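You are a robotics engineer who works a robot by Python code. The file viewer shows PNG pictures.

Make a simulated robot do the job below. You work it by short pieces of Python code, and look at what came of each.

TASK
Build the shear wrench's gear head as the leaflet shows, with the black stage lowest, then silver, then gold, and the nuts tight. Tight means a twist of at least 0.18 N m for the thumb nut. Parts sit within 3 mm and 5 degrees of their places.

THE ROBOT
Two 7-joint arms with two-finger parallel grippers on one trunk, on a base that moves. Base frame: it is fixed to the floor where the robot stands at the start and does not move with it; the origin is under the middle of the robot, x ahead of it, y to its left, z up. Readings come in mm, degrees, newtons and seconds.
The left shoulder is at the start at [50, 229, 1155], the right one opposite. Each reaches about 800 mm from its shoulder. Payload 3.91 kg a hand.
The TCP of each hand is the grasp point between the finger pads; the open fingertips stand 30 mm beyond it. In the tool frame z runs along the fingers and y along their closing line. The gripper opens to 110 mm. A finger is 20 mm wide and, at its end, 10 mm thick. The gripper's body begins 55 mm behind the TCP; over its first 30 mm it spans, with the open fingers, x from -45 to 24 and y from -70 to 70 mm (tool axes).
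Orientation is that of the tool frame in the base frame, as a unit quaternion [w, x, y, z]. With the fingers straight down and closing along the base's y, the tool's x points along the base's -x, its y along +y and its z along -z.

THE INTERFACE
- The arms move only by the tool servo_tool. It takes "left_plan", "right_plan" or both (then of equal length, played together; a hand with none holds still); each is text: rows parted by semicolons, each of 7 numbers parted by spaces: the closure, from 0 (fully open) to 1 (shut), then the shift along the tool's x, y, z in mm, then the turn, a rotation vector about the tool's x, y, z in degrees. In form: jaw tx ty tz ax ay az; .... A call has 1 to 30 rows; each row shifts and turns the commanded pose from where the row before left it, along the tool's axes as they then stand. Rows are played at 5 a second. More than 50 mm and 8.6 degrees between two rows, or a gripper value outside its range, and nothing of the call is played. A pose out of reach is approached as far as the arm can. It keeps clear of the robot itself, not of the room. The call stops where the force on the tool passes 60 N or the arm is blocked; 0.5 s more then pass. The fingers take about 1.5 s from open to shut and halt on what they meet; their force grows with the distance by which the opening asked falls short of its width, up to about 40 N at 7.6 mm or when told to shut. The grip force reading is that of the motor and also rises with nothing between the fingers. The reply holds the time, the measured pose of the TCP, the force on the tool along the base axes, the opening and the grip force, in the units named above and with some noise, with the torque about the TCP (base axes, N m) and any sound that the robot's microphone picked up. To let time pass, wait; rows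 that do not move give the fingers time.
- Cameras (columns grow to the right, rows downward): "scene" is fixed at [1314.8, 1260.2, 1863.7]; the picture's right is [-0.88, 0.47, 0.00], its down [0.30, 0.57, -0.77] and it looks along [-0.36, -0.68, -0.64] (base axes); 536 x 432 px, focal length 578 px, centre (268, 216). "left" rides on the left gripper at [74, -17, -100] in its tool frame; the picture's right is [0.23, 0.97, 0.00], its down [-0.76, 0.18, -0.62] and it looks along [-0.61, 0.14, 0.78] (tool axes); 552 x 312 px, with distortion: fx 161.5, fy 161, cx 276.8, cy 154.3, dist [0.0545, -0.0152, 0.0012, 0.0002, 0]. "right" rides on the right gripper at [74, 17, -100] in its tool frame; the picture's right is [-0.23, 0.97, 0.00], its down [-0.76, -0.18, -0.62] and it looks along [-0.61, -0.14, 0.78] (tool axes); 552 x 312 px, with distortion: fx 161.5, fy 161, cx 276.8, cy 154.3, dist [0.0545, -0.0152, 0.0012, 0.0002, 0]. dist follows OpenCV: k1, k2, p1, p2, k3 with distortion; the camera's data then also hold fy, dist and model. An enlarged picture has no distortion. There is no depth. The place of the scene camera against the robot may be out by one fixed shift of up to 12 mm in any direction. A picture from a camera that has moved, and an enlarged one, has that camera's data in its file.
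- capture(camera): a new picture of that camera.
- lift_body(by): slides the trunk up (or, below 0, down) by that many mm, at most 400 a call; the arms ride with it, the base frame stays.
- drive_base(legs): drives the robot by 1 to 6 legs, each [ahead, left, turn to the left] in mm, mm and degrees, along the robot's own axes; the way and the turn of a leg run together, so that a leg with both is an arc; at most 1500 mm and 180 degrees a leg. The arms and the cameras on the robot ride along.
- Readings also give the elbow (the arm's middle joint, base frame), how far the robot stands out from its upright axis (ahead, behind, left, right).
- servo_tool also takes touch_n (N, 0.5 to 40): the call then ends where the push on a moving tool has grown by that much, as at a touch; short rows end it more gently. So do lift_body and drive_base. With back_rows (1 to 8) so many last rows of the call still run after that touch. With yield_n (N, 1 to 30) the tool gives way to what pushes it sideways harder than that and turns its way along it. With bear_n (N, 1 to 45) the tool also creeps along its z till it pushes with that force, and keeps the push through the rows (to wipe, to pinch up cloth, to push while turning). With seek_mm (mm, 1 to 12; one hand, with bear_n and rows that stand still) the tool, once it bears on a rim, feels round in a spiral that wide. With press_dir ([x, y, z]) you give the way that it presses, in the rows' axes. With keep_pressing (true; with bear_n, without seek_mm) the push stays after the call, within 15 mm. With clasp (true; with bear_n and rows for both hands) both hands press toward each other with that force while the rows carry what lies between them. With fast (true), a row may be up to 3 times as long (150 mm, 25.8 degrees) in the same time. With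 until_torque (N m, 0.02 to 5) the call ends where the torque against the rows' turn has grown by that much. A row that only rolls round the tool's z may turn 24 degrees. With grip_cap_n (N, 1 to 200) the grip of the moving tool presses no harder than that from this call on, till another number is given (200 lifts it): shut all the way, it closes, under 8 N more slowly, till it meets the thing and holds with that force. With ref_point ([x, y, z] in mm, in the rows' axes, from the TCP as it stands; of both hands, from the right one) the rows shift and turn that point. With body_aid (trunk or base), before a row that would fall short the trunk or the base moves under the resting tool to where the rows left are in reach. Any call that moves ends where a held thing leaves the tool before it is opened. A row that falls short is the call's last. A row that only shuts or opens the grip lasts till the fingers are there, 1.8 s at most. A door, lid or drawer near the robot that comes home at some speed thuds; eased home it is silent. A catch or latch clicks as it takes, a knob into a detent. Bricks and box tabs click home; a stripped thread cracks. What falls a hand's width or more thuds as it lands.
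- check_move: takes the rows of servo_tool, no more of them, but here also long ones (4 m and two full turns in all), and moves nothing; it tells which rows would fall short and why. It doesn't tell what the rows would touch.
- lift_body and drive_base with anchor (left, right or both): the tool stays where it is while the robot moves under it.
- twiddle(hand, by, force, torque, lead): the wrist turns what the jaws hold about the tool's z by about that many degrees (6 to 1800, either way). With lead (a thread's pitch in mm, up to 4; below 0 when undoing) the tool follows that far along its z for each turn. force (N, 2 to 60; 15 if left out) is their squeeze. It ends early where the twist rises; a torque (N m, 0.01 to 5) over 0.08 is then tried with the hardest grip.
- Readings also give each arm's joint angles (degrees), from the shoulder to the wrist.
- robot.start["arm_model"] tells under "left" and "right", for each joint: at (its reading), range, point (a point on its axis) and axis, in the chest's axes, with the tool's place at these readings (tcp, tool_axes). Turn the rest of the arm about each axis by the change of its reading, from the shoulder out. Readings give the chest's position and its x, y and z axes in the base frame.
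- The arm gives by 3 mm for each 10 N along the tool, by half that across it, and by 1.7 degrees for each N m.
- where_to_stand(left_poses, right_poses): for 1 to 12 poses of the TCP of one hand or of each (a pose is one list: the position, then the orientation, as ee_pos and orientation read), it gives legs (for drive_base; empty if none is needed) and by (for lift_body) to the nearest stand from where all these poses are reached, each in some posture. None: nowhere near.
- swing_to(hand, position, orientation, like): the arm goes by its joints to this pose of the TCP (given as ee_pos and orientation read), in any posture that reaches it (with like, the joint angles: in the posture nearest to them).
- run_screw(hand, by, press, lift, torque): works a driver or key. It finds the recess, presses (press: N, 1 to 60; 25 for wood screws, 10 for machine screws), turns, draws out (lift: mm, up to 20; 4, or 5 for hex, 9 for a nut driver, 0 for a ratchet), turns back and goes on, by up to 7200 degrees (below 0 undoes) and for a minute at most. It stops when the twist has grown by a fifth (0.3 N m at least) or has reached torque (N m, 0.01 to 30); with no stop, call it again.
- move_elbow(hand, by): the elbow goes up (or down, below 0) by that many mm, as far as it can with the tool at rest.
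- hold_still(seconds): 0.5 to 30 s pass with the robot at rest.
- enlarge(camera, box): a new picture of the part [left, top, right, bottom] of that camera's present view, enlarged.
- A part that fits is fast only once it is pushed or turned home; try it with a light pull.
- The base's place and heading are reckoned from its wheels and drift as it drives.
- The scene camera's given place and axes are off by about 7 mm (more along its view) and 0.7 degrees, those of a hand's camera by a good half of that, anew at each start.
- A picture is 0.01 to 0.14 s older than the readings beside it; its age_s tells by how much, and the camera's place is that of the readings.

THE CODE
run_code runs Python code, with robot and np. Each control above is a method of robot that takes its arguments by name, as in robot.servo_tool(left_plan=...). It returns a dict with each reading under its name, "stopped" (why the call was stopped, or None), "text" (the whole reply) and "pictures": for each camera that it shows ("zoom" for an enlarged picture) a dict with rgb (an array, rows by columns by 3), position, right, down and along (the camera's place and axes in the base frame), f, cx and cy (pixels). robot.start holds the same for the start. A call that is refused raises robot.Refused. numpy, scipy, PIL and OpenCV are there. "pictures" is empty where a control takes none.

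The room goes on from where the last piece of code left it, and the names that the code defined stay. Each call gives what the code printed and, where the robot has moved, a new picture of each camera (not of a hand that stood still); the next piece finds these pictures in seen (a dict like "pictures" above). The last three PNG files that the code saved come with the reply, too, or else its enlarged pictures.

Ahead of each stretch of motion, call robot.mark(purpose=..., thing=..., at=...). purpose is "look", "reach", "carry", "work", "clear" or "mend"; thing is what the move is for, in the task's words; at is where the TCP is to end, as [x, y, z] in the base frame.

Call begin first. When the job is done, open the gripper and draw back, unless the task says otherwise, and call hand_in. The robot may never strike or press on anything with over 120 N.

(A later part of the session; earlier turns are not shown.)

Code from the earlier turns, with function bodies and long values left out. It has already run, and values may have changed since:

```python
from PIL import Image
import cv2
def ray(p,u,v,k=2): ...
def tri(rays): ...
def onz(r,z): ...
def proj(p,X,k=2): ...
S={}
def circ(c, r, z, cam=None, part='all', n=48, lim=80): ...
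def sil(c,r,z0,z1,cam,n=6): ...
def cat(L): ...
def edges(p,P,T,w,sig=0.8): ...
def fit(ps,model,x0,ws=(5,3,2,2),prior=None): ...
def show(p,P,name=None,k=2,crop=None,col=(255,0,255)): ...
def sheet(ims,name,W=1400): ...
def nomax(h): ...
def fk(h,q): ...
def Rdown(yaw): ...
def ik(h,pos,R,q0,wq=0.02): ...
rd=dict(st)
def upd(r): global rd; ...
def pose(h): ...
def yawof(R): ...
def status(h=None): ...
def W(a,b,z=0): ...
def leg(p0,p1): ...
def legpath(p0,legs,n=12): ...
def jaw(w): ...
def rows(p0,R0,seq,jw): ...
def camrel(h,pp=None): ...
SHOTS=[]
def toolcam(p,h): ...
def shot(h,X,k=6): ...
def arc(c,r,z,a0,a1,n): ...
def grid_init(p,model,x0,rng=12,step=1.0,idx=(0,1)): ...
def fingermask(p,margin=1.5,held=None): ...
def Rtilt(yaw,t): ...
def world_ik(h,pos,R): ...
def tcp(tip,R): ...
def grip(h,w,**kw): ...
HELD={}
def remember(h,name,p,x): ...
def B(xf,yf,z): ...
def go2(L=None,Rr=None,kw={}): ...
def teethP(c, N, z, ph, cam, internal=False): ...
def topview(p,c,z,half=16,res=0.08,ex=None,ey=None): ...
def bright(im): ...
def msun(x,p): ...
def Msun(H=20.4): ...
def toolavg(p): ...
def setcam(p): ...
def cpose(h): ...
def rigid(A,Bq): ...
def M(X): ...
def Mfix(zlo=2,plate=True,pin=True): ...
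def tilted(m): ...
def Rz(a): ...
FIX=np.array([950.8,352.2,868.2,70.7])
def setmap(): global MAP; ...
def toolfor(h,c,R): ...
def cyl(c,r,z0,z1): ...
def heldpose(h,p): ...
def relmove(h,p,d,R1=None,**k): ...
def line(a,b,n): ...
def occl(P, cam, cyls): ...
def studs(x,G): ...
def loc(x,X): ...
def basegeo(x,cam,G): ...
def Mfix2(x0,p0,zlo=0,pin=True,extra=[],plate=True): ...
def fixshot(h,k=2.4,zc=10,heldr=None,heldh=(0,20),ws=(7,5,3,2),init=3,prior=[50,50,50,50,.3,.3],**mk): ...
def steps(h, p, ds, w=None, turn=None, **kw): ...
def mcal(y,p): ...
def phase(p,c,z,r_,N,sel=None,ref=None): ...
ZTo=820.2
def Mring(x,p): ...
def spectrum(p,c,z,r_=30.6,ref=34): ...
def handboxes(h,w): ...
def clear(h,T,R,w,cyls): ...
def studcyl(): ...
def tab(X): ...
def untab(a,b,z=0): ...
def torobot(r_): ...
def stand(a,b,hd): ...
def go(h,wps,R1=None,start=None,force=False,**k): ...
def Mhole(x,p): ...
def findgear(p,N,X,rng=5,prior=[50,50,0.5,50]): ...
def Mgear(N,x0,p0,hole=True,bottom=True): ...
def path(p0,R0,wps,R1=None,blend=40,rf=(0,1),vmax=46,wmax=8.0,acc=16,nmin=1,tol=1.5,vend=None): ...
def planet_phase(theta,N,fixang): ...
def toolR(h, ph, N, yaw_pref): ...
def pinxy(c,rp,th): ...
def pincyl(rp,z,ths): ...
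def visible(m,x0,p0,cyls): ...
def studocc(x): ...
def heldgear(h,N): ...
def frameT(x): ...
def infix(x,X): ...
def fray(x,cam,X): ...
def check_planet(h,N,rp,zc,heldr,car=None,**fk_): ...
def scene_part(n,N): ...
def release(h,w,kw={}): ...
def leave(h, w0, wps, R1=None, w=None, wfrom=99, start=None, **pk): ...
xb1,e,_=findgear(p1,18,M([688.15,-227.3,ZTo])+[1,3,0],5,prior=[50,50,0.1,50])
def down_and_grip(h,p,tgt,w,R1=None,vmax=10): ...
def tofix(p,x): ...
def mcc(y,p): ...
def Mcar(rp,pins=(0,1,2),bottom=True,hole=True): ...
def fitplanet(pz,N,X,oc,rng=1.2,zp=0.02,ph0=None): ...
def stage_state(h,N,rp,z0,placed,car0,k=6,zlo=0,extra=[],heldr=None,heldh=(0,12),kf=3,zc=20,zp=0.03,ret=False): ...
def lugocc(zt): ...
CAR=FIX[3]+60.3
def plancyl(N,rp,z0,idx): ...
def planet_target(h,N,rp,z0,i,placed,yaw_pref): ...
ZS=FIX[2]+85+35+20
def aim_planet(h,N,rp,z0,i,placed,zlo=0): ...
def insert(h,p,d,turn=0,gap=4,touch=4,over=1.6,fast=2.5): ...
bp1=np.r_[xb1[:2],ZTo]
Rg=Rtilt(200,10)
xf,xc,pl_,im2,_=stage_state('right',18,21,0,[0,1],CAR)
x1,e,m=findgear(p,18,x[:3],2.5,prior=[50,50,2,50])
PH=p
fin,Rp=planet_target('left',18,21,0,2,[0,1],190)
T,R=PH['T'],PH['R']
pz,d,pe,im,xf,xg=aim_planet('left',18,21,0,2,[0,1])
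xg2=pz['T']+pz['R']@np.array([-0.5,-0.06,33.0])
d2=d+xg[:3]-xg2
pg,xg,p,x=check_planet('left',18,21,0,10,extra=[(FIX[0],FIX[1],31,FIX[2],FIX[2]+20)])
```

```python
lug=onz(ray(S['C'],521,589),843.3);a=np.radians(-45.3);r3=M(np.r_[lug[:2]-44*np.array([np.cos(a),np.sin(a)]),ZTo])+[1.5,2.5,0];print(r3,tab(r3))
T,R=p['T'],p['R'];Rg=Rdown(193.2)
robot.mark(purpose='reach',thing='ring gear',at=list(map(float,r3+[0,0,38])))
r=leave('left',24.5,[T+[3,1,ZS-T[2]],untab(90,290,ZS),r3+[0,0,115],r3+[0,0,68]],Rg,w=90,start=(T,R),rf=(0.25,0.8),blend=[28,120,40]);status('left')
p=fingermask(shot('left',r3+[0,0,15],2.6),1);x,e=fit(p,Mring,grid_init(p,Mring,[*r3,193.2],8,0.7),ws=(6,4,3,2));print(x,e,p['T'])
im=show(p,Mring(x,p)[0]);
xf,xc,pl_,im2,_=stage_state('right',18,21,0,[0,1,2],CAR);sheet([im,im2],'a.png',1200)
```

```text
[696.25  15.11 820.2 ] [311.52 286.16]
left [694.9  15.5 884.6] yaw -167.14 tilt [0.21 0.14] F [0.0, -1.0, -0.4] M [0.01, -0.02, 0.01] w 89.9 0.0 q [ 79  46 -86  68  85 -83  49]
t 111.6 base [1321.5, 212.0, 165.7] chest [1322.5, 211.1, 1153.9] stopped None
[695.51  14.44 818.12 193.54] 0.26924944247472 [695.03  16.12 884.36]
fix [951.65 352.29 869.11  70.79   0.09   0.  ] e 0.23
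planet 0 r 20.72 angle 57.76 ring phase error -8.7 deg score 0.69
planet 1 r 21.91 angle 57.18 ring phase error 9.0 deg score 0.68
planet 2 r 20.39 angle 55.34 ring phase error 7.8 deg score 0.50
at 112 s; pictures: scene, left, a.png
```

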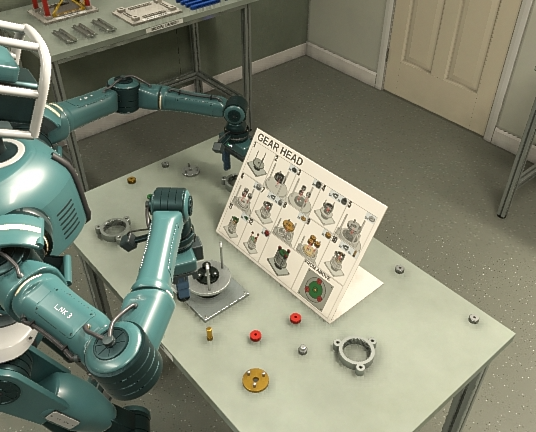

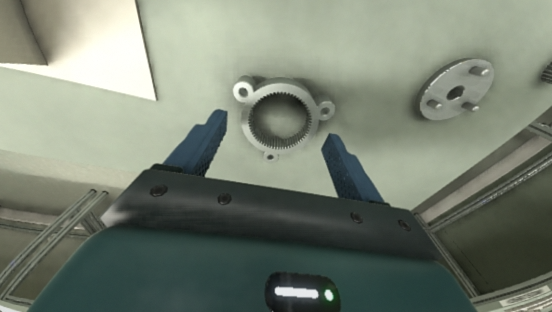

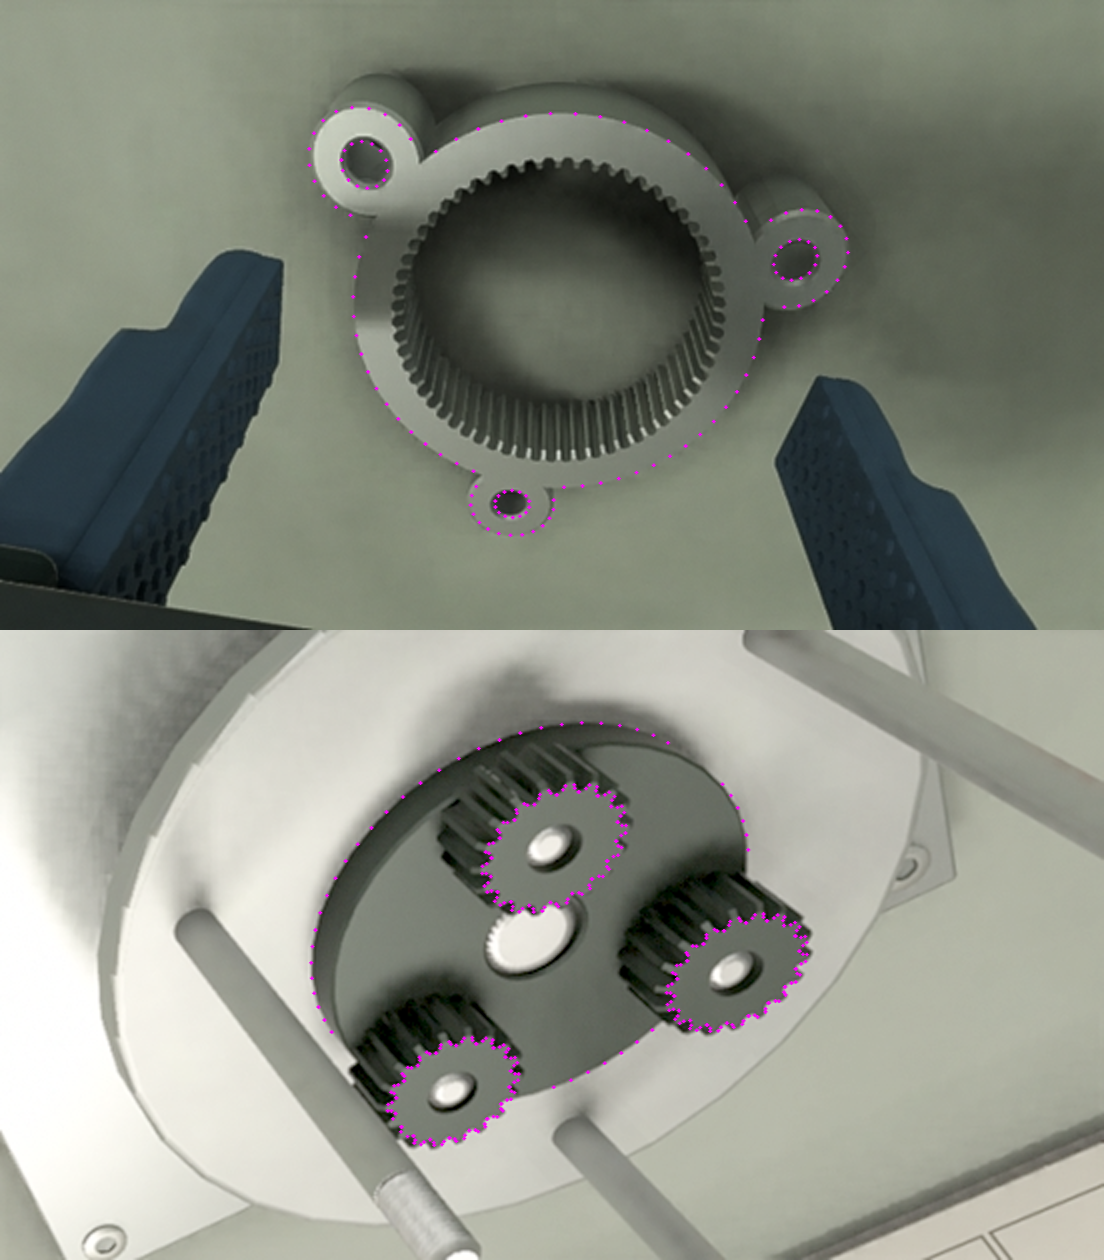

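```python
CAR=FIX[3]+57
Rg=Rdown(x[3]);tg=x[:3]+[0,0,38]-2*Rg[:,0]
r=down_and_grip('left',p,tg,69,Rg);status('left')
p=fingermask(shot('left',x[:3]+[0,0,15],2.3),1);x1,e=fit(p,Mring,x,ws=(6,4,3,2));print(x1,e,p['R'].T@(x1[:3]-p['T']),yawof(p['R'])%360)
remember('left','ring',p,x1);PH=p
def mrr(y,p):
    cx,cy,z,ang,R_,lr,hr=y;c=(cx,cy);L=[]
    for i in range(3):
        a=ang+120*i;q=(cx+44*np.cos(np.radians(a)),cy+44*np.sin(np.radians(a)))
        L+=[arc(c,R_,z+20.4,a+15,a+105,16),arc(q,lr,z+20.4,a-110,a+110,24),circ(q,hr,z+20.4,n=24)]
    return cat(L)
y,e=fit(p,mrr,[*x1,38,8.7,4.2],ws=(2,1.5,1.5));print(y,e,p['R'].T@(y[:3]-p['T']))
show(p,mrr(y,p)[0],'a.png',k=3,crop=40);
```

```text
left [693.8  14.5 857. ] yaw -166.22 tilt [0.23 0.03] F [-0.6, -0.4, -0.1] M [0.13, -0.09, -0.04] w 75.4 34.8 q [ 78  44 -89  65  85 -80  49]
t 113.8 base [1321.5, 212.0, 165.7] chest [1322.7, 210.2, 1152.8] stopped None
[695.79  14.97 818.8  193.38] 0.2897644287242356 [ 2.4   0.02 38.56] 193.753212187058
[695.66  14.84 818.6  192.65  38.07   8.73   4.3 ] 0.1713236225623891 [ 2.25  0.11 38.76]
at 114 s; pictures: scene, left, a.png
```

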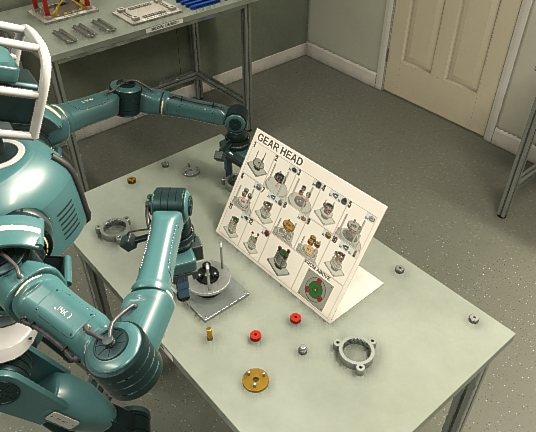

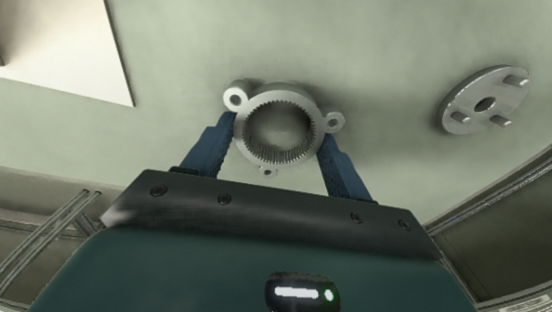

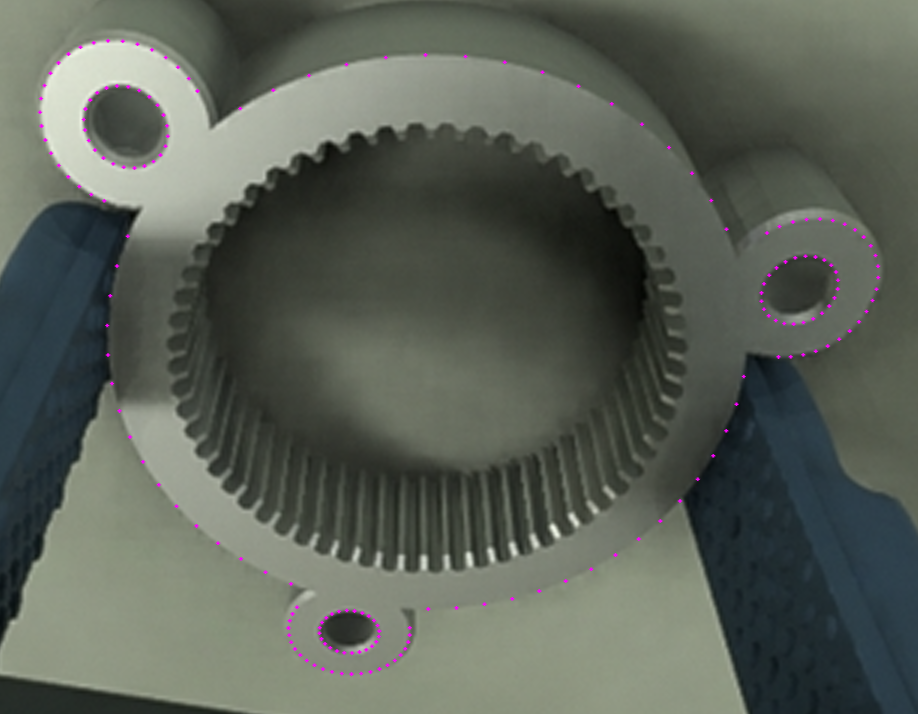

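```python
def Mring(x,p):
    cx,cy,z,ang=x[:4];c=(cx,cy);L=[]
    for i in range(3):
        a=ang+120*i;q=(cx+44*np.cos(np.radians(a)),cy+44*np.sin(np.radians(a)))
        L+=[arc(c,38.05,z+20.4,a+15,a+105,20),arc(q,8.73,z+20.4,a-110,a+110,24),circ(q,4.3,z+20.4,n=24)]
    return cat(L)
x1,e=fit(p,Mring,y[:4],ws=(2,1.5));remember('left','ring',p,x1)
Rp=Rz(FIX[3]+120)@HELD['left']['R'].T;print(yawof(Rp))
hv=toolfor('left',[*FIX[:2],FIX[2]+85+5],Rp);T,R=PH['T'],PH['R']
robot.mark(purpose='carry',thing='ring gear',at=list(map(float,hv-[0,0,90])))
r=go('left',[T+[10,0,70],untab(70,280,hv[2]+18),hv+[0,0,18],hv],Rp,start=(T,R),rf=(0.1,0.8),blend=[45,120,17]);status('left')
def heldmask(p,c,Rw_ang):
    m=p['mask'].astype(np.uint8)
    for cc,rr in [(c[:2],39)]+[(pinxy(c,44,Rw_ang+120*i),10.5) for i in range(3)]:
        cv2.fillConvexPoly(m,cv2.convexHull(proj(p,cyl(cc,rr,c[2]-1,c[2]+21),1).astype(np.int32)),0)
    p['mask']=m.astype(bool)
def aim_ring(h,zlo=0,model=None,top=20,k=2.3,zc=15):
    model=model or Mring
    p=fingermask(shot(h,pose(h)[0]-[0,0,22],2.3),1);c,a,_=heldpose(h,p)
    mt=tilted(model);xr,e=fit(p,mt,[*c,a,0,0],ws=(4,3,2,1.5),prior=[50,50,50,50,1,1]);print('held',xr,'%.2f'%e,p['R'].T@(xr[:3]-p['T']))
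    pf=fingermask(shot(h,FIX[:3]+[0,0,zc],k),1.5);heldmask(pf,xr,xr[3])
    m=Mfix2(FIX,pf,pin=False,zlo=zlo,plate=(zlo==0),extra=[(FIX[0],FIX[1],(31 if zlo==0 else 39),FIX[2],FIX[2]+zlo+top)]+lugocc(zlo))
    xf=grid_init(pf,m,FIX,3,.5);m=tilted(m);xf,e=fit(pf,m,[*xf,0,0],ws=(6,4,3,2),prior=[50,50,50,50,.3,.3]);print('fix',xf,'%.2f'%e)
    c,Rf=frameT(xf);d=c+Rf@[0,0,85]-xr[:3];turn=(xf[3]-xr[3]+60)%120-60;print('to stud tops',d,'turn %.2f'%turn)
    return pf,d,turn,xr,xf,show(pf,np.vstack([m(xf,pf)[0],mt(xr,pf)[0]]))
pf,d,turn,xr,xf,im=aim_ring('left')
pr=shot('right',FIX[:3]+[0,0,85],2.6)
sheet([im,show(pr,None)],'a.png',1200)
```

```text
-168.18853033391733
left [948.6 352.9 996.7] yaw -168.18 tilt [-0.09 -0.24] F [-0.1, 0.3, -2.7] M [0.01, -0.02, 0.0] w 75.4 35.3 q [ 92   8 -86  95  92 -94 113]
t 117.8 base [1321.5, 212.0, 165.7] chest [1322.4, 210.2, 1152.9] stopped None
held [ 950.9   352.81  958.34 -169.21   -0.33    0.35] 0.23 [ 2.2   0.15 38.69]
fix [950.34 352.71 868.39  70.53   0.16  -0.37] 0.25
to stud tops [-1.11 -0.34 -4.95] turn -0.25
at 118 s; pictures: scene, left, a.png
```

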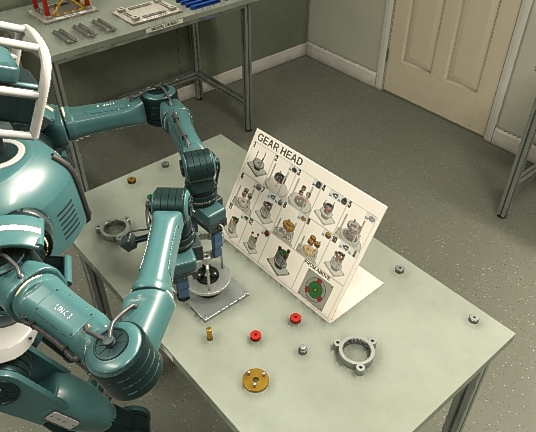

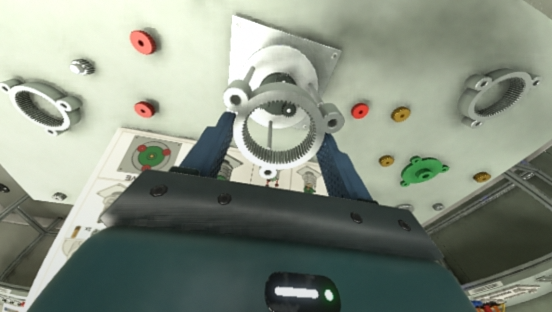

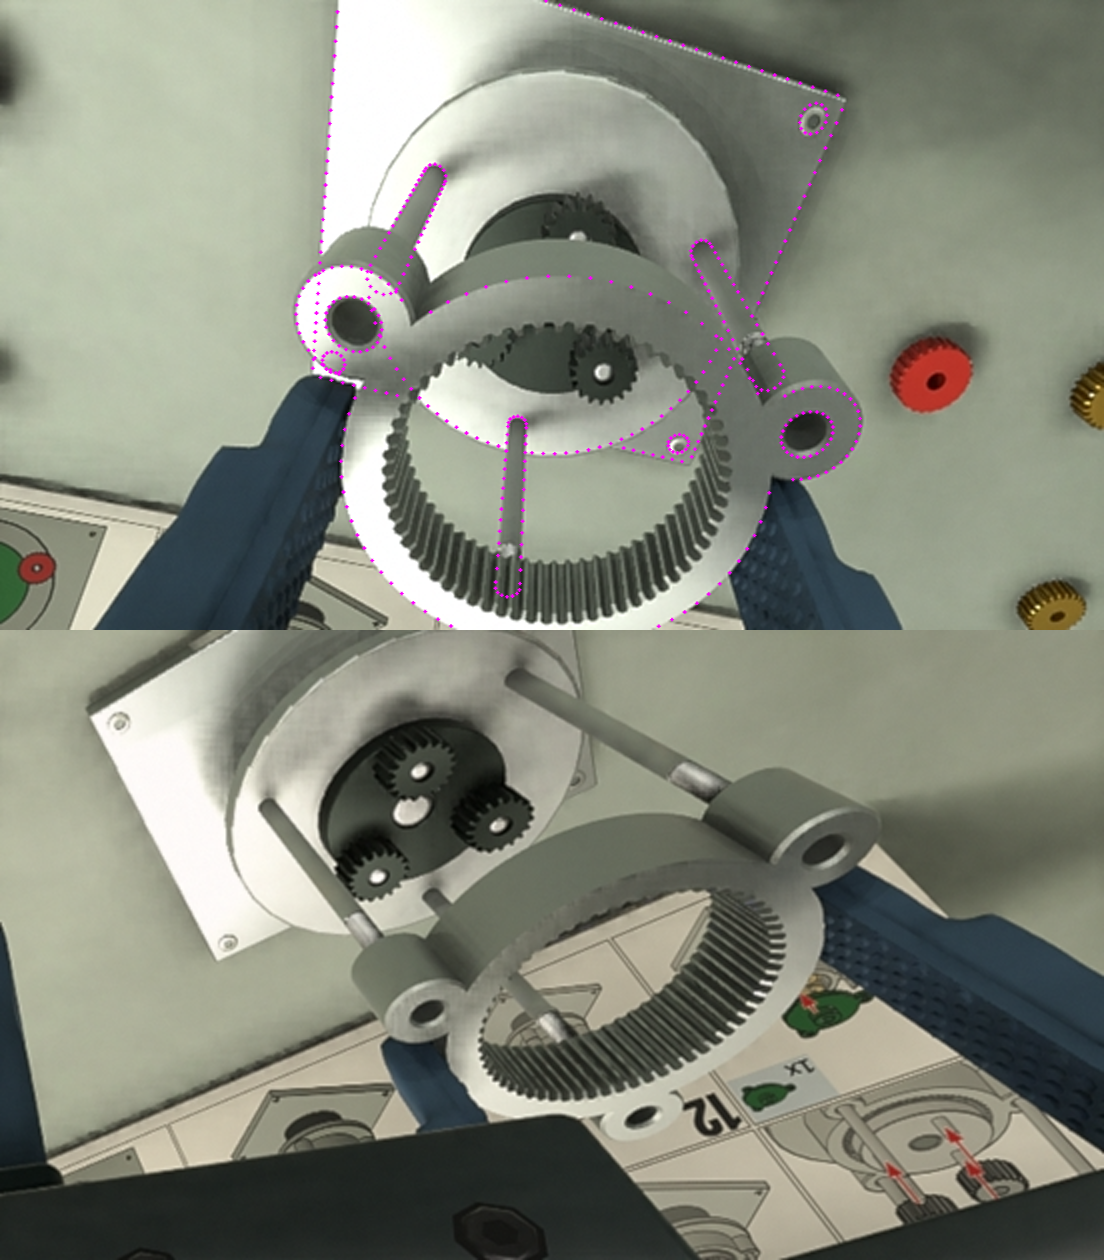

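```python
fingermask(pr,1.5)
mr=tilted(Mring);xr2,e=fit(pr,mr,[*grid_init(pr,Mring,xr[:4],2,.4),0,0],ws=(3,2,1.5),prior=[50,50,50,50,.5,.5]);print(xr2,e)
pfr,xfr,e,m=fixshot('right',3,zc=20,pin=False,init=2,extra=[(FIX[0],FIX[1],31,FIX[2],FIX[2]+20),(FIX[0],FIX[1],54,FIX[2]+88,FIX[2]+200)]);print(xfr,e)
c,Rf=frameT(xfr);d2=c+Rf@[0,0,85]-xr2[:3];print(d2,(xfr[3]-xr2[3]+60)%120-60)
print(tri([fray(xf,pf['position'],xr[:3]+[0,0,20.4]),fray(xfr,pr['position'],xr2[:3]+[0,0,20.4])]),infix(xf,xr[:3]+[0,0,20.4]),infix(xfr,xr2[:3]+[0,0,20.4]))
```

```text
[ 951.98  352.33  958.5  -168.98   -0.12    0.36] 0.23401020857491106
[951.61 352.29 868.99  70.81   0.1    0.04] 0.23832400937773374
[-0.32 -0.18 -4.51] -0.20200239619936156
(array([  1.08,  -1.07, 110.72]), [0.2, 0.2]) [  0.81  -1.06 110.34] [  0.31  -0.21 109.91]
at 118 s; pictures: 237_zoom.png
```

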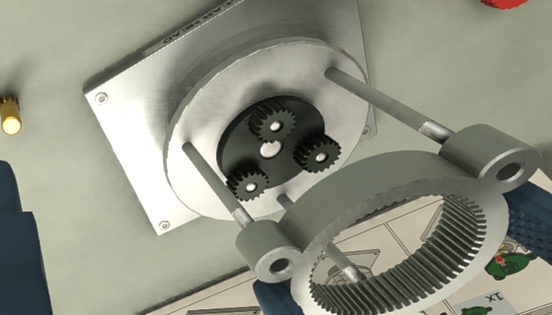

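```python
ax=np.array([0.2*0.0175,0.1*0.0175,-1.0])
ds=[[-0.8,-0.3,-1.5]]+[ax*1.8]*4+[ax*3.5]+[ax*5]*10+[ax*3,ax*2]
print(np.sum(ds,0))
r=steps('left',pf,ds,turn=[-0.22]+[0]*(len(ds)-1),touch_n=6);status('left')
def ring_state(h,zlo=0,model=None,top=20):
    model=model or Mring
    p=fingermask(shot(h,pose(h)[0]-[0,0,22],2.3),1);c,a,_=heldpose(h,p)
    mt=visible(model,[*c,a],p,studocc(FIX));mt=tilted(mt);xr,e=fit(p,mt,[*c,a,0,0],ws=(4,3,2,1.5),prior=[50,50,50,50,1,1])
    pf=fingermask(shot(h,FIX[:3]+[0,0,zlo*.6],2.0),1.5);heldmask(pf,xr,xr[3])
    m=Mfix2(FIX,pf,pin=False,zlo=max(xr[2]+21-FIX[2],0),plate=False,extra=[(FIX[0],FIX[1],39,FIX[2],FIX[2]+zlo+top)]+lugocc(zlo))
    xf=grid_init(pf,m,FIX,3,.5);m=tilted(m);xf,e2=fit(pf,m,[*xf,0,0],ws=(6,4,3,2),prior=[50,50,50,50,.3,.3])
    print('in fix',infix(xf,xr[:3]),'turn %.2f'%((xf[3]-xr[3]+60)%120-60),'tilt',xr[4:]-xf[4:],'tool',p['R'].T@(xr[:3]-p['T']),'%.2f %.2f'%(e,e2))
    return pf,xr,xf,show(pf,np.vstack([m(xf,pf)[0],mt(xr,pf)[0]]))
pf,xr,xf,im=ring_state('left');sheet([im],'a.png')
```

```text
[ -0.57  -0.19 -67.2 ]
left [948.9 351.1 928.9] yaw -168.64 tilt [ 0.01 -0.11] F [0.3, 0.4, -3.4] M [0.0, 0.01, 0.0] w 75.4 35.1 q [ 86   8 -92  95  86 -88 112]
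t 121.8 base [1321.5, 212.0, 165.7] chest [1321.8, 211.1, 1153.2] stopped None
in fix [-0.6   0.25 22.11] turn 0.37 tilt [-0.29  0.41] tool [ 2.22  0.12 38.72] 0.18 0.24
at 122 s; pictures: scene, left, a.png
```

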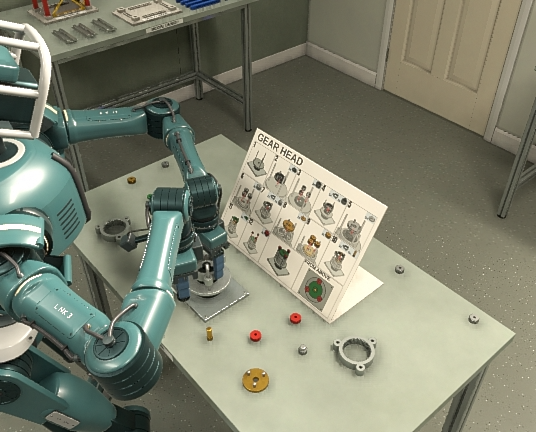

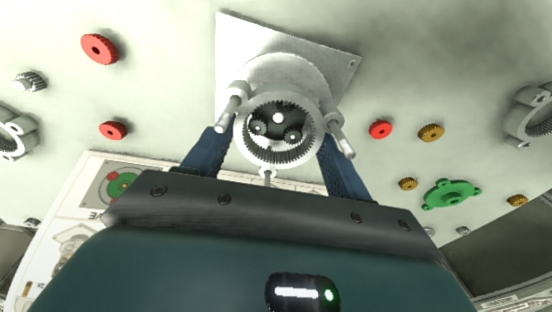

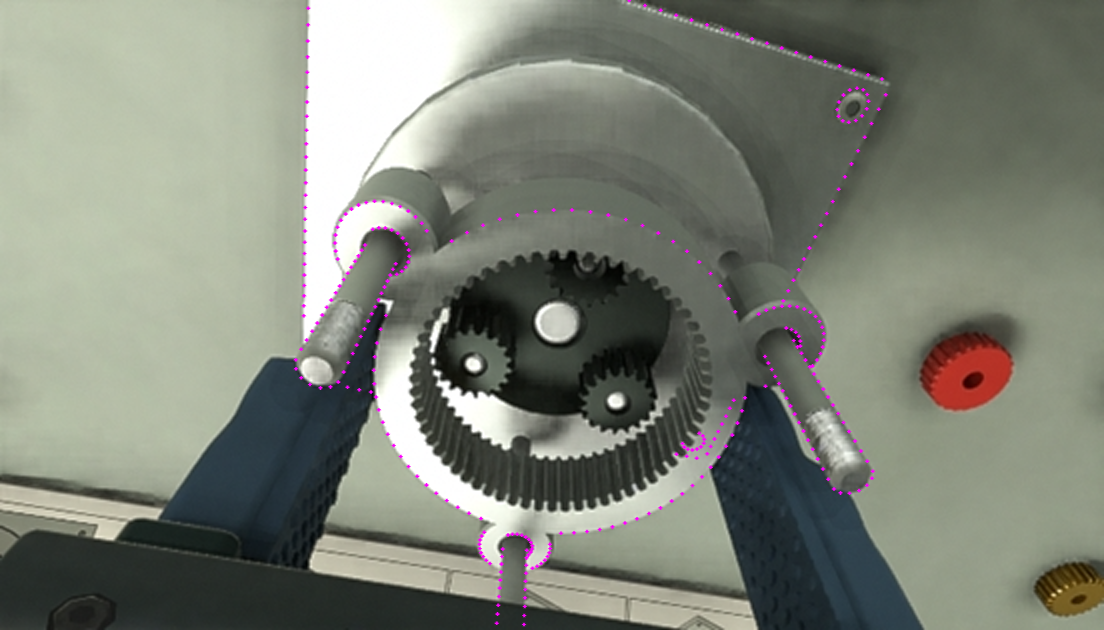

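```python
ds=[[0,0,-1.2]]*4+[[0,0,-2.5]]*6+[[0,0,-1.3]]*3
r=steps('left',pf,ds,touch_n=5);status('left')
pf,xr,xf,im=ring_state('left');sheet([im],'a.png')
```

```text
left [949.  351.5 907.4] yaw -168.64 tilt [0. 0.] F [-0.6, -0.4, 0.9] M [0.04, -0.17, 0.0] w 75.4 35.2 q [ 84   8 -93  94  84 -86 112]
t 124.6 base [1321.5, 212.0, 165.7] chest [1321.9, 211.0, 1153.3] stopped None
in fix [-1.03  0.51  0.31] turn 0.18 tilt [-0.18  0.4 ] tool [ 2.23  0.16 38.75] 0.22 0.22
at 125 s; pictures: scene, left, a.png
```

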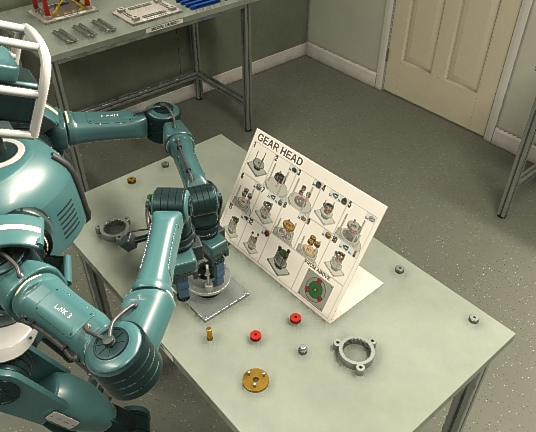

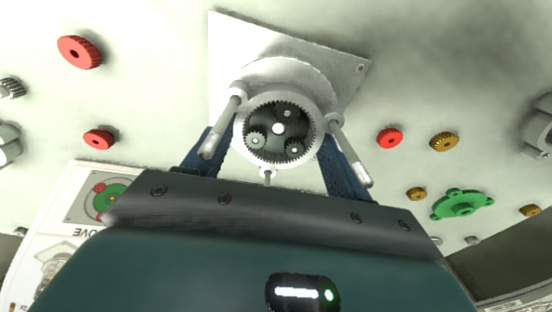

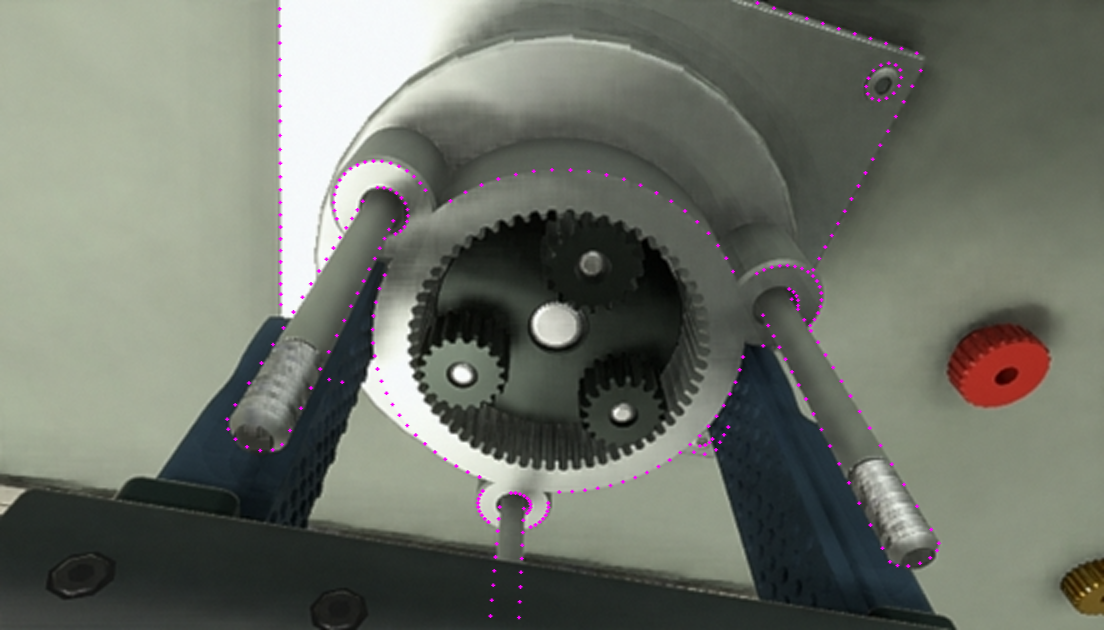

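```python
pz=shot('left',FIX[:3]+[0,0,20],3.6)
im=bright(topview(pz,xf,xf[2]+20.1,half=40,res=0.07));Image.fromarray(im).save('a.png')
```

```text
at 125 s; pictures: a.png
```

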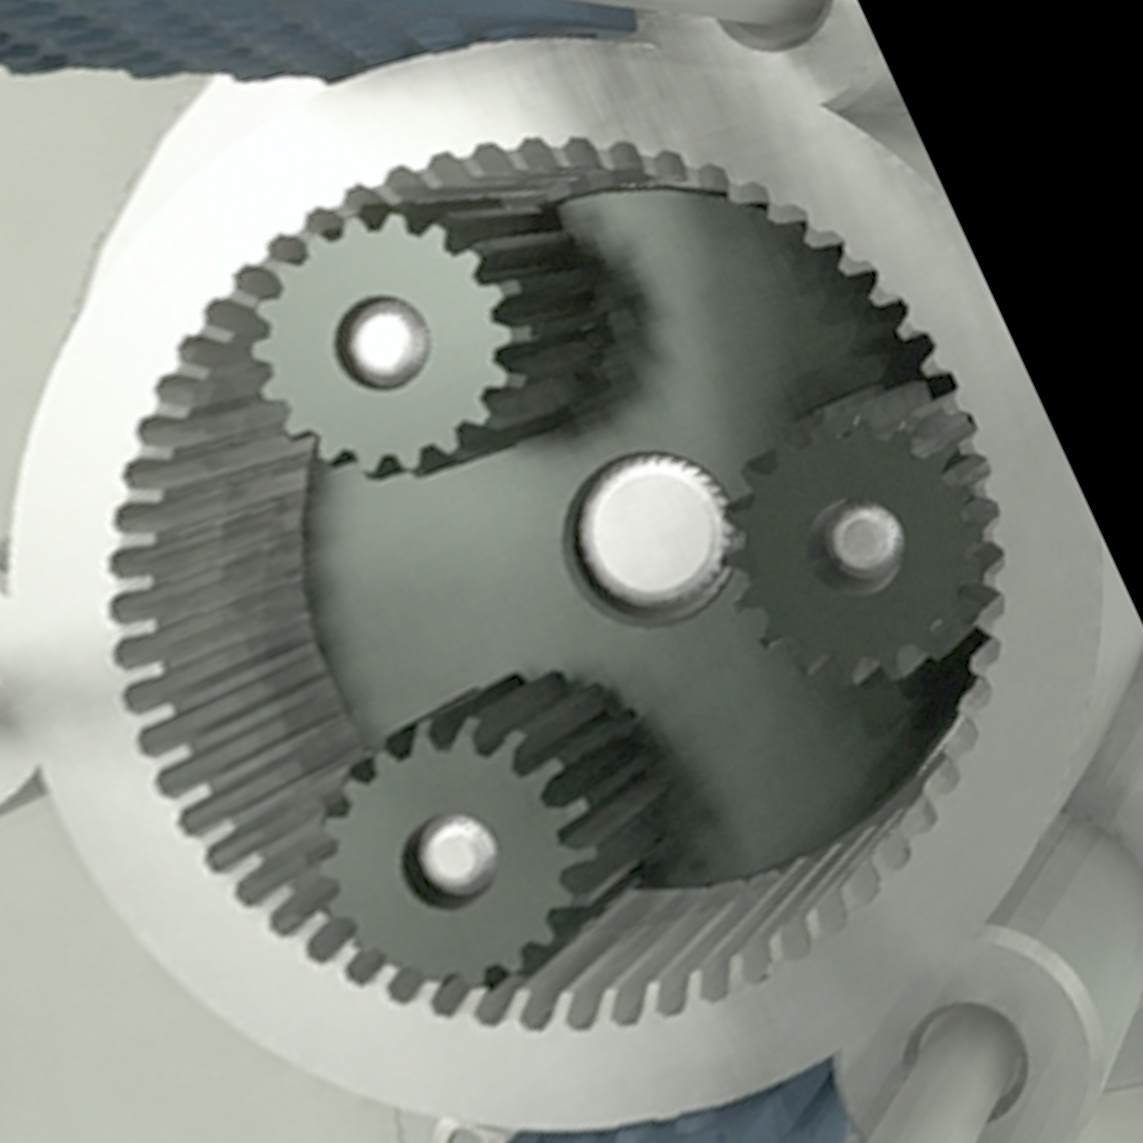

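```python
scp=M([837.12,-132.04,ZTo])+[1,2,0];T,R=pf['T'],pf['R']
robot.mark(purpose='reach',thing='silver carrier',at=list(map(float,scp+[0,0,33])))
r=leave('left',84,[[T[0],T[1],ZS-5],untab(70,260,ZS-5),scp+[0,0,115],scp+[0,0,62]],Rdown(201.9),w=70,start=(T,R),rf=(0.25,0.8),blend=[28,120,40]);status('left')
p=fingermask(shot('left',scp+[0,0,10],3.3),1);m=Mcar(19.5);xsc,e=fit(p,m,grid_init(p,m,[*scp,21.9],6,0.5));print(xsc,e,p['T']);PSC=p
im=show(p,m(xsc,p)[0]);
xf,xc,pl_,im2,pz=stage_state('right',18,21,0,[0,1,2],CAR,zlo=20.4)
print(np.mean([infix(xf,v[:3]) for v in pl_.values()],0))
ps=fingermask(shot('right',pose('right')[0]-[0,0,33],6),0.3)
c=ps['T']+ps['R']@[1.5,0,44.4];m=Msun();xs_,e=fit(ps,m,grid_init(ps,m,c,2,.25),ws=(3,2,2),prior=[50,50,1]);print(ps['R'].T@(xs_-ps['T']),e)
sheet([im,im2,show(dict(ps,rgb=bright(ps['rgb'])),m(xs_,ps)[0])],'a.png',1200)
```

```text
left [ 791.1 -121.2  880.1] yaw -158.10 tilt [-0.04  0.22] F [0.4, 0.9, 0.2] M [0.0, -0.01, 0.01] w 69.4 0.0 q [ 77  75 -89  92  86 -78  54]
t 129.8 base [1321.5, 212.0, 165.7] chest [1322.0, 210.3, 1152.9] stopped None
[ 788.18 -120.21  817.84   21.79] 0.26848363776144946 [ 790.82 -121.64  879.96]
fix [951.72 352.36 869.08  70.8    0.07   0.01] e 0.24
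planet 0 r 20.77 angle 57.96 ring phase error -8.3 deg score 0.49
planet 1 r 21.71 angle 57.09 ring phase error 8.6 deg score 0.66
planet 2 r 20.40 angle 55.03 ring phase error 7.6 deg score 0.62
[-0.67  0.08  8.1 ]
[-0.08 -0.34 46.23] 0.27956495142882454
at 130 s; pictures: scene, left, a.png
```

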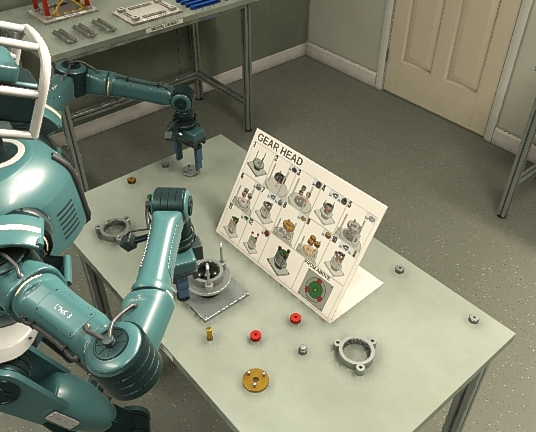

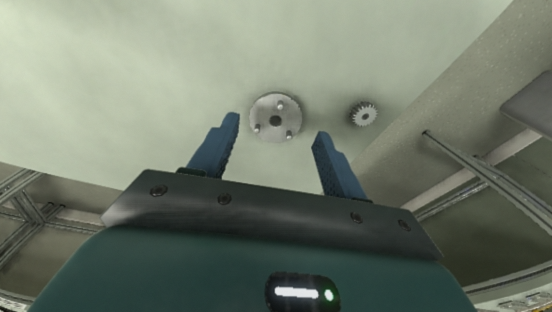

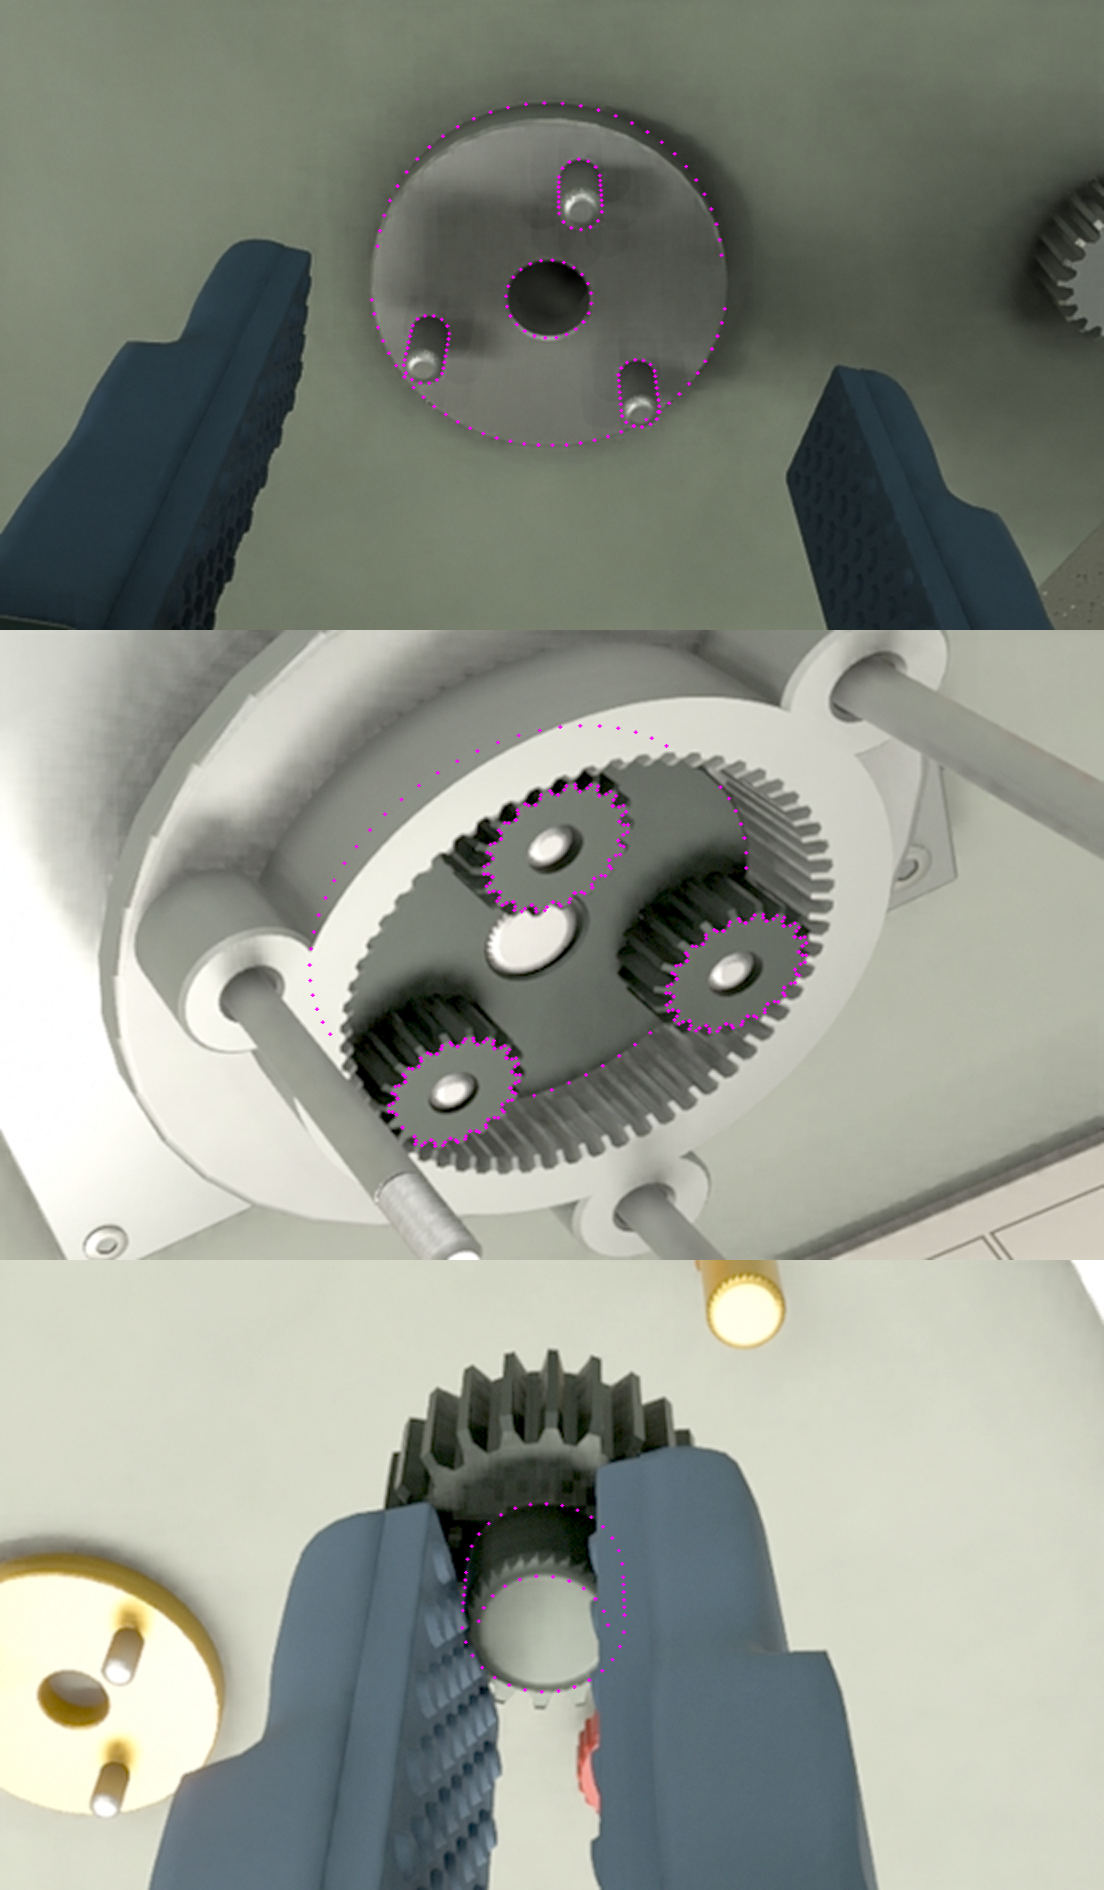

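```python
def Msungear(N,x0,p0,H=20.4):
    mg=Mgear(N,x0,p0,hole=False);mg=visible(mg,x0,p0,[(x0[0],x0[1],6.3,x0[2]+11,x0[2]+H)])
    def m(x,p):
        cam=p['position']
        return cat([mg(x,p),circ(x,5.95,x[2]+H-1.2,cam,'far',n=30,lim=85),circ(x,5.95,x[2]+11.9,cam,'near',n=30),sil(x,5.95,x[2]+13,x[2]+H-2,cam)])
    return m
def fitsun(p,N,X,zp=2,rng=1.5,H=20.4):
    best=None;X=grid_init(p,Msun(H),X,rng,.25)
    for ph in np.arange(0,360/N,360/N/5):
        x=np.r_[X,ph];m=Msungear(N,x,p,H);x,e=fit(p,m,x,ws=(2.5,2,1.5,1.5),prior=[50,50,zp,50])
        _,_,ok=edges(p,*m(x,p),1);s_=ok.mean()-e
        if best is None or s_>best[0]: best=(s_,x,m,e)
    return best[1],best[3],best[2]
q=[q for q in SHOTS if q['h']=='right' and abs(q['clock']-30.6)<.05][0];setcam(q);fingermask(q,.5)
xq,e,mq=fitsun(q,24,[531.8,580.8,820.3]);print('before grip',q['R'].T@(xq[:3]-q['T']),e)
xs_,e,m=fitsun(ps,24,ps['T']+ps['R']@[0.6,-.1,45]);print(ps['R'].T@(xs_[:3]-ps['T']),e)
sheet([show(dict(q,rgb=bright(q['rgb'])),mq(xq,q)[0],k=4,crop=100),show(dict(ps,rgb=bright(ps['rgb'])),m(xs_,ps)[0],k=4,crop=100)],'a.png',1700)
```

```text
before grip [ 1.22 -0.46 45.36] 0.25039825376677827
[ 0.3  -0.18 45.56] 0.21642878891369594
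at 130 s; pictures: a.png
```

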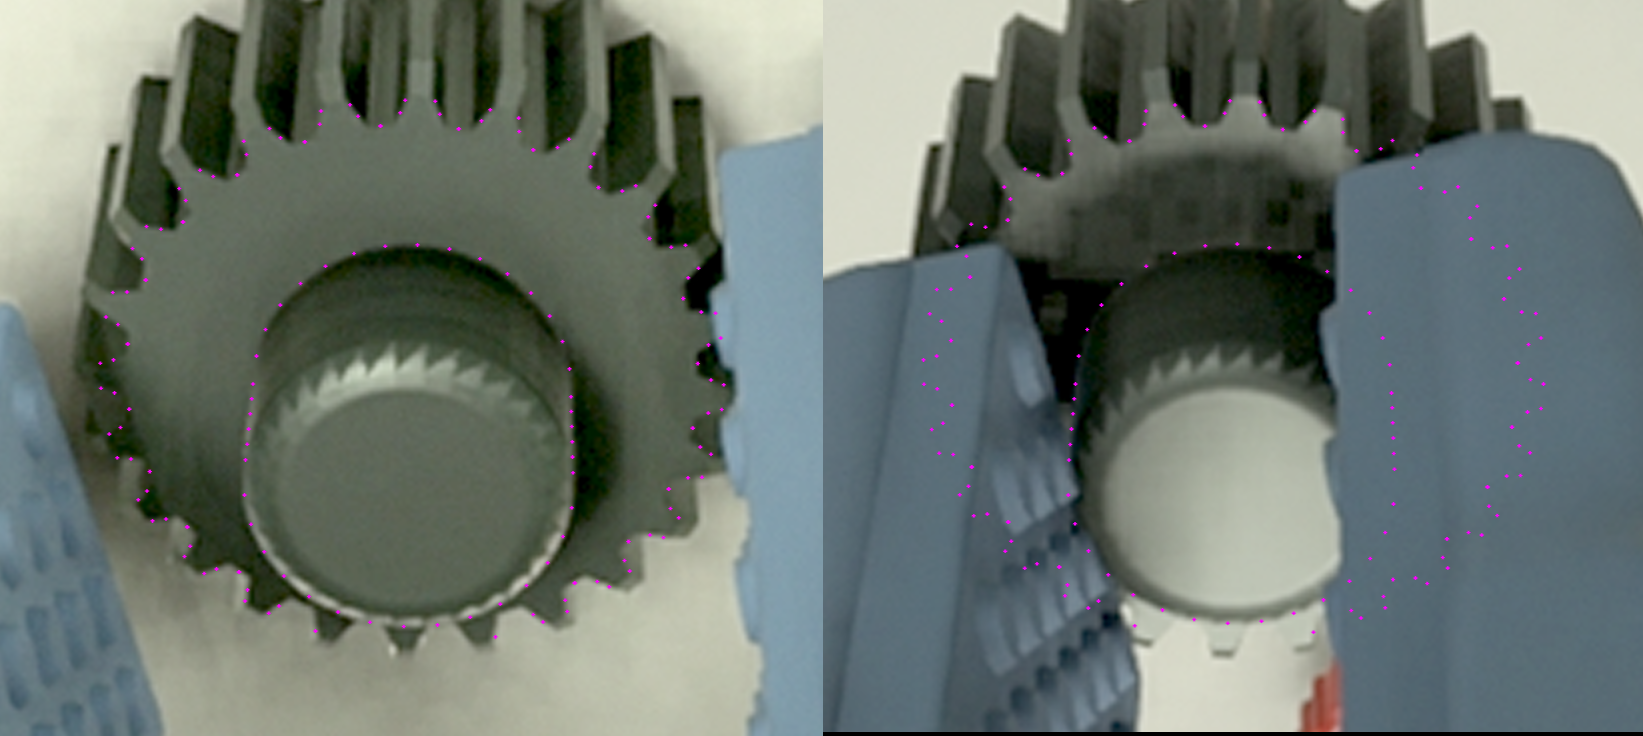

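```python
remember('right','bs',ps,np.r_[ps['T']+ps['R']@[0.4,-0.17,45.4],xs_[3]])
def sun_phase(xf,pl,Np,Ns):
    z=0
    for v in pl.values():
        th=np.degrees(np.arctan2(v[1]-xf[1],v[0]-xf[0]));dl=(v[3]-th-180+180/Np)%(360/Np)-180/Np
        z=z+np.exp(1j*np.radians(th-dl*Np/Ns+180/Ns)*Ns)
    return np.degrees(np.angle(z))/Ns,abs(z)/3
sph,qq=sun_phase(xf,pl_,18,24);print(sph,qq)
Rp=toolR('right',sph,24,174);cen=np.mean([v[:2] for v in pl_.values()],0)
fin=toolfor('right',[*cen,FIX[2]+8],Rp);T,R=ps['T'],ps['R']
print(yawof(Rp),clear('right',fin,Rp,20,studcyl()))
robot.mark(purpose='carry',thing='black sun gear',at=list(map(float,fin)))
r=go('right',[[fin[0],fin[1],T[2]-8],fin+[0,0,17]],Rp,start=(T,R),rf=(0,0.6),blend=30);status('right')
def aim_sun(h,Np,Ns,rp,z0,H=20.4):
    ps=fingermask(shot(h,pose(h)[0]-[0,0,33],6),0.3);c,a,_=heldpose(h,ps)
    x=np.r_[c,a];m=Msungear(Ns,x,ps,H);xs_,e=fit(ps,m,x,ws=(2.5,2,1.5),prior=[50,50,.15,50]);print('sun',ps['R'].T@(xs_[:3]-ps['T']),'%.2f'%e)
    xf,xc,pl,im,pz=stage_state(h,Np,rp,z0,[0,1,2],CAR,k=4,heldr=Ns/2+1,heldh=(0,12),kf=2,zc=z0*.7,zlo=z0+20.4)
    return pz,xs_,xf,pl,im
pz,xs_,xf,pl2,im=aim_sun('right',18,24,21,0)
print('sun in fix',infix(xf,xs_[:3]),[infix(xf,v[:3]) for v in pl2.values()]);sheet([im],'a.png')
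```

```text
4.077184516089578 0.3474109453588894
169.68677204842876 [(16.9, 'finger', 'stud0'), (19.1, 'mount', 'stud0'), (20.8, 'finger', 'stud2')]
right [952.4 351.9 938.8] yaw 170.02 tilt [ 0.11 -0.01] F [-0.5, 0.4, -0.7] M [0.01, -0.03, 0.0] w 10.6 27.8 q [  94   24  -99  108  -89   82 -100]
t 132.2 base [1321.5, 212.1, 165.7] chest [1322.1, 210.7, 1152.1] stopped None
sun [ 0.24 -0.15 45.41] 0.26
fix [951.58 352.87 869.39  70.91  -0.05   0.01] e 0.21
numpy/_core/fromnumeric.py:3860: RuntimeWarning: Mean of empty slice.
  return _methods._mean(a, axis=axis, dtype=dtype,
numpy/_core/_methods.py:144: RuntimeWarning: invalid value encountered in scalar divide
  ret = ret.dtype.type(ret / rcount)
planet 0 r 20.53 angle 57.82 ring phase error 7.5 deg score nan
planet 1 r 21.75 angle 57.25 ring phase error 8.8 deg score 0.31
planet 2 r 20.34 angle 54.80 ring phase error 7.2 deg score 0.43
sun in fix [-0.59 -1.4  24.48] [array([10.93, 17.37,  8.11]), array([-21.73,   1.04,   8.08]), array([  8.52, -18.46,   8.11])]
at 132 s; pictures: scene, right, a.png
```

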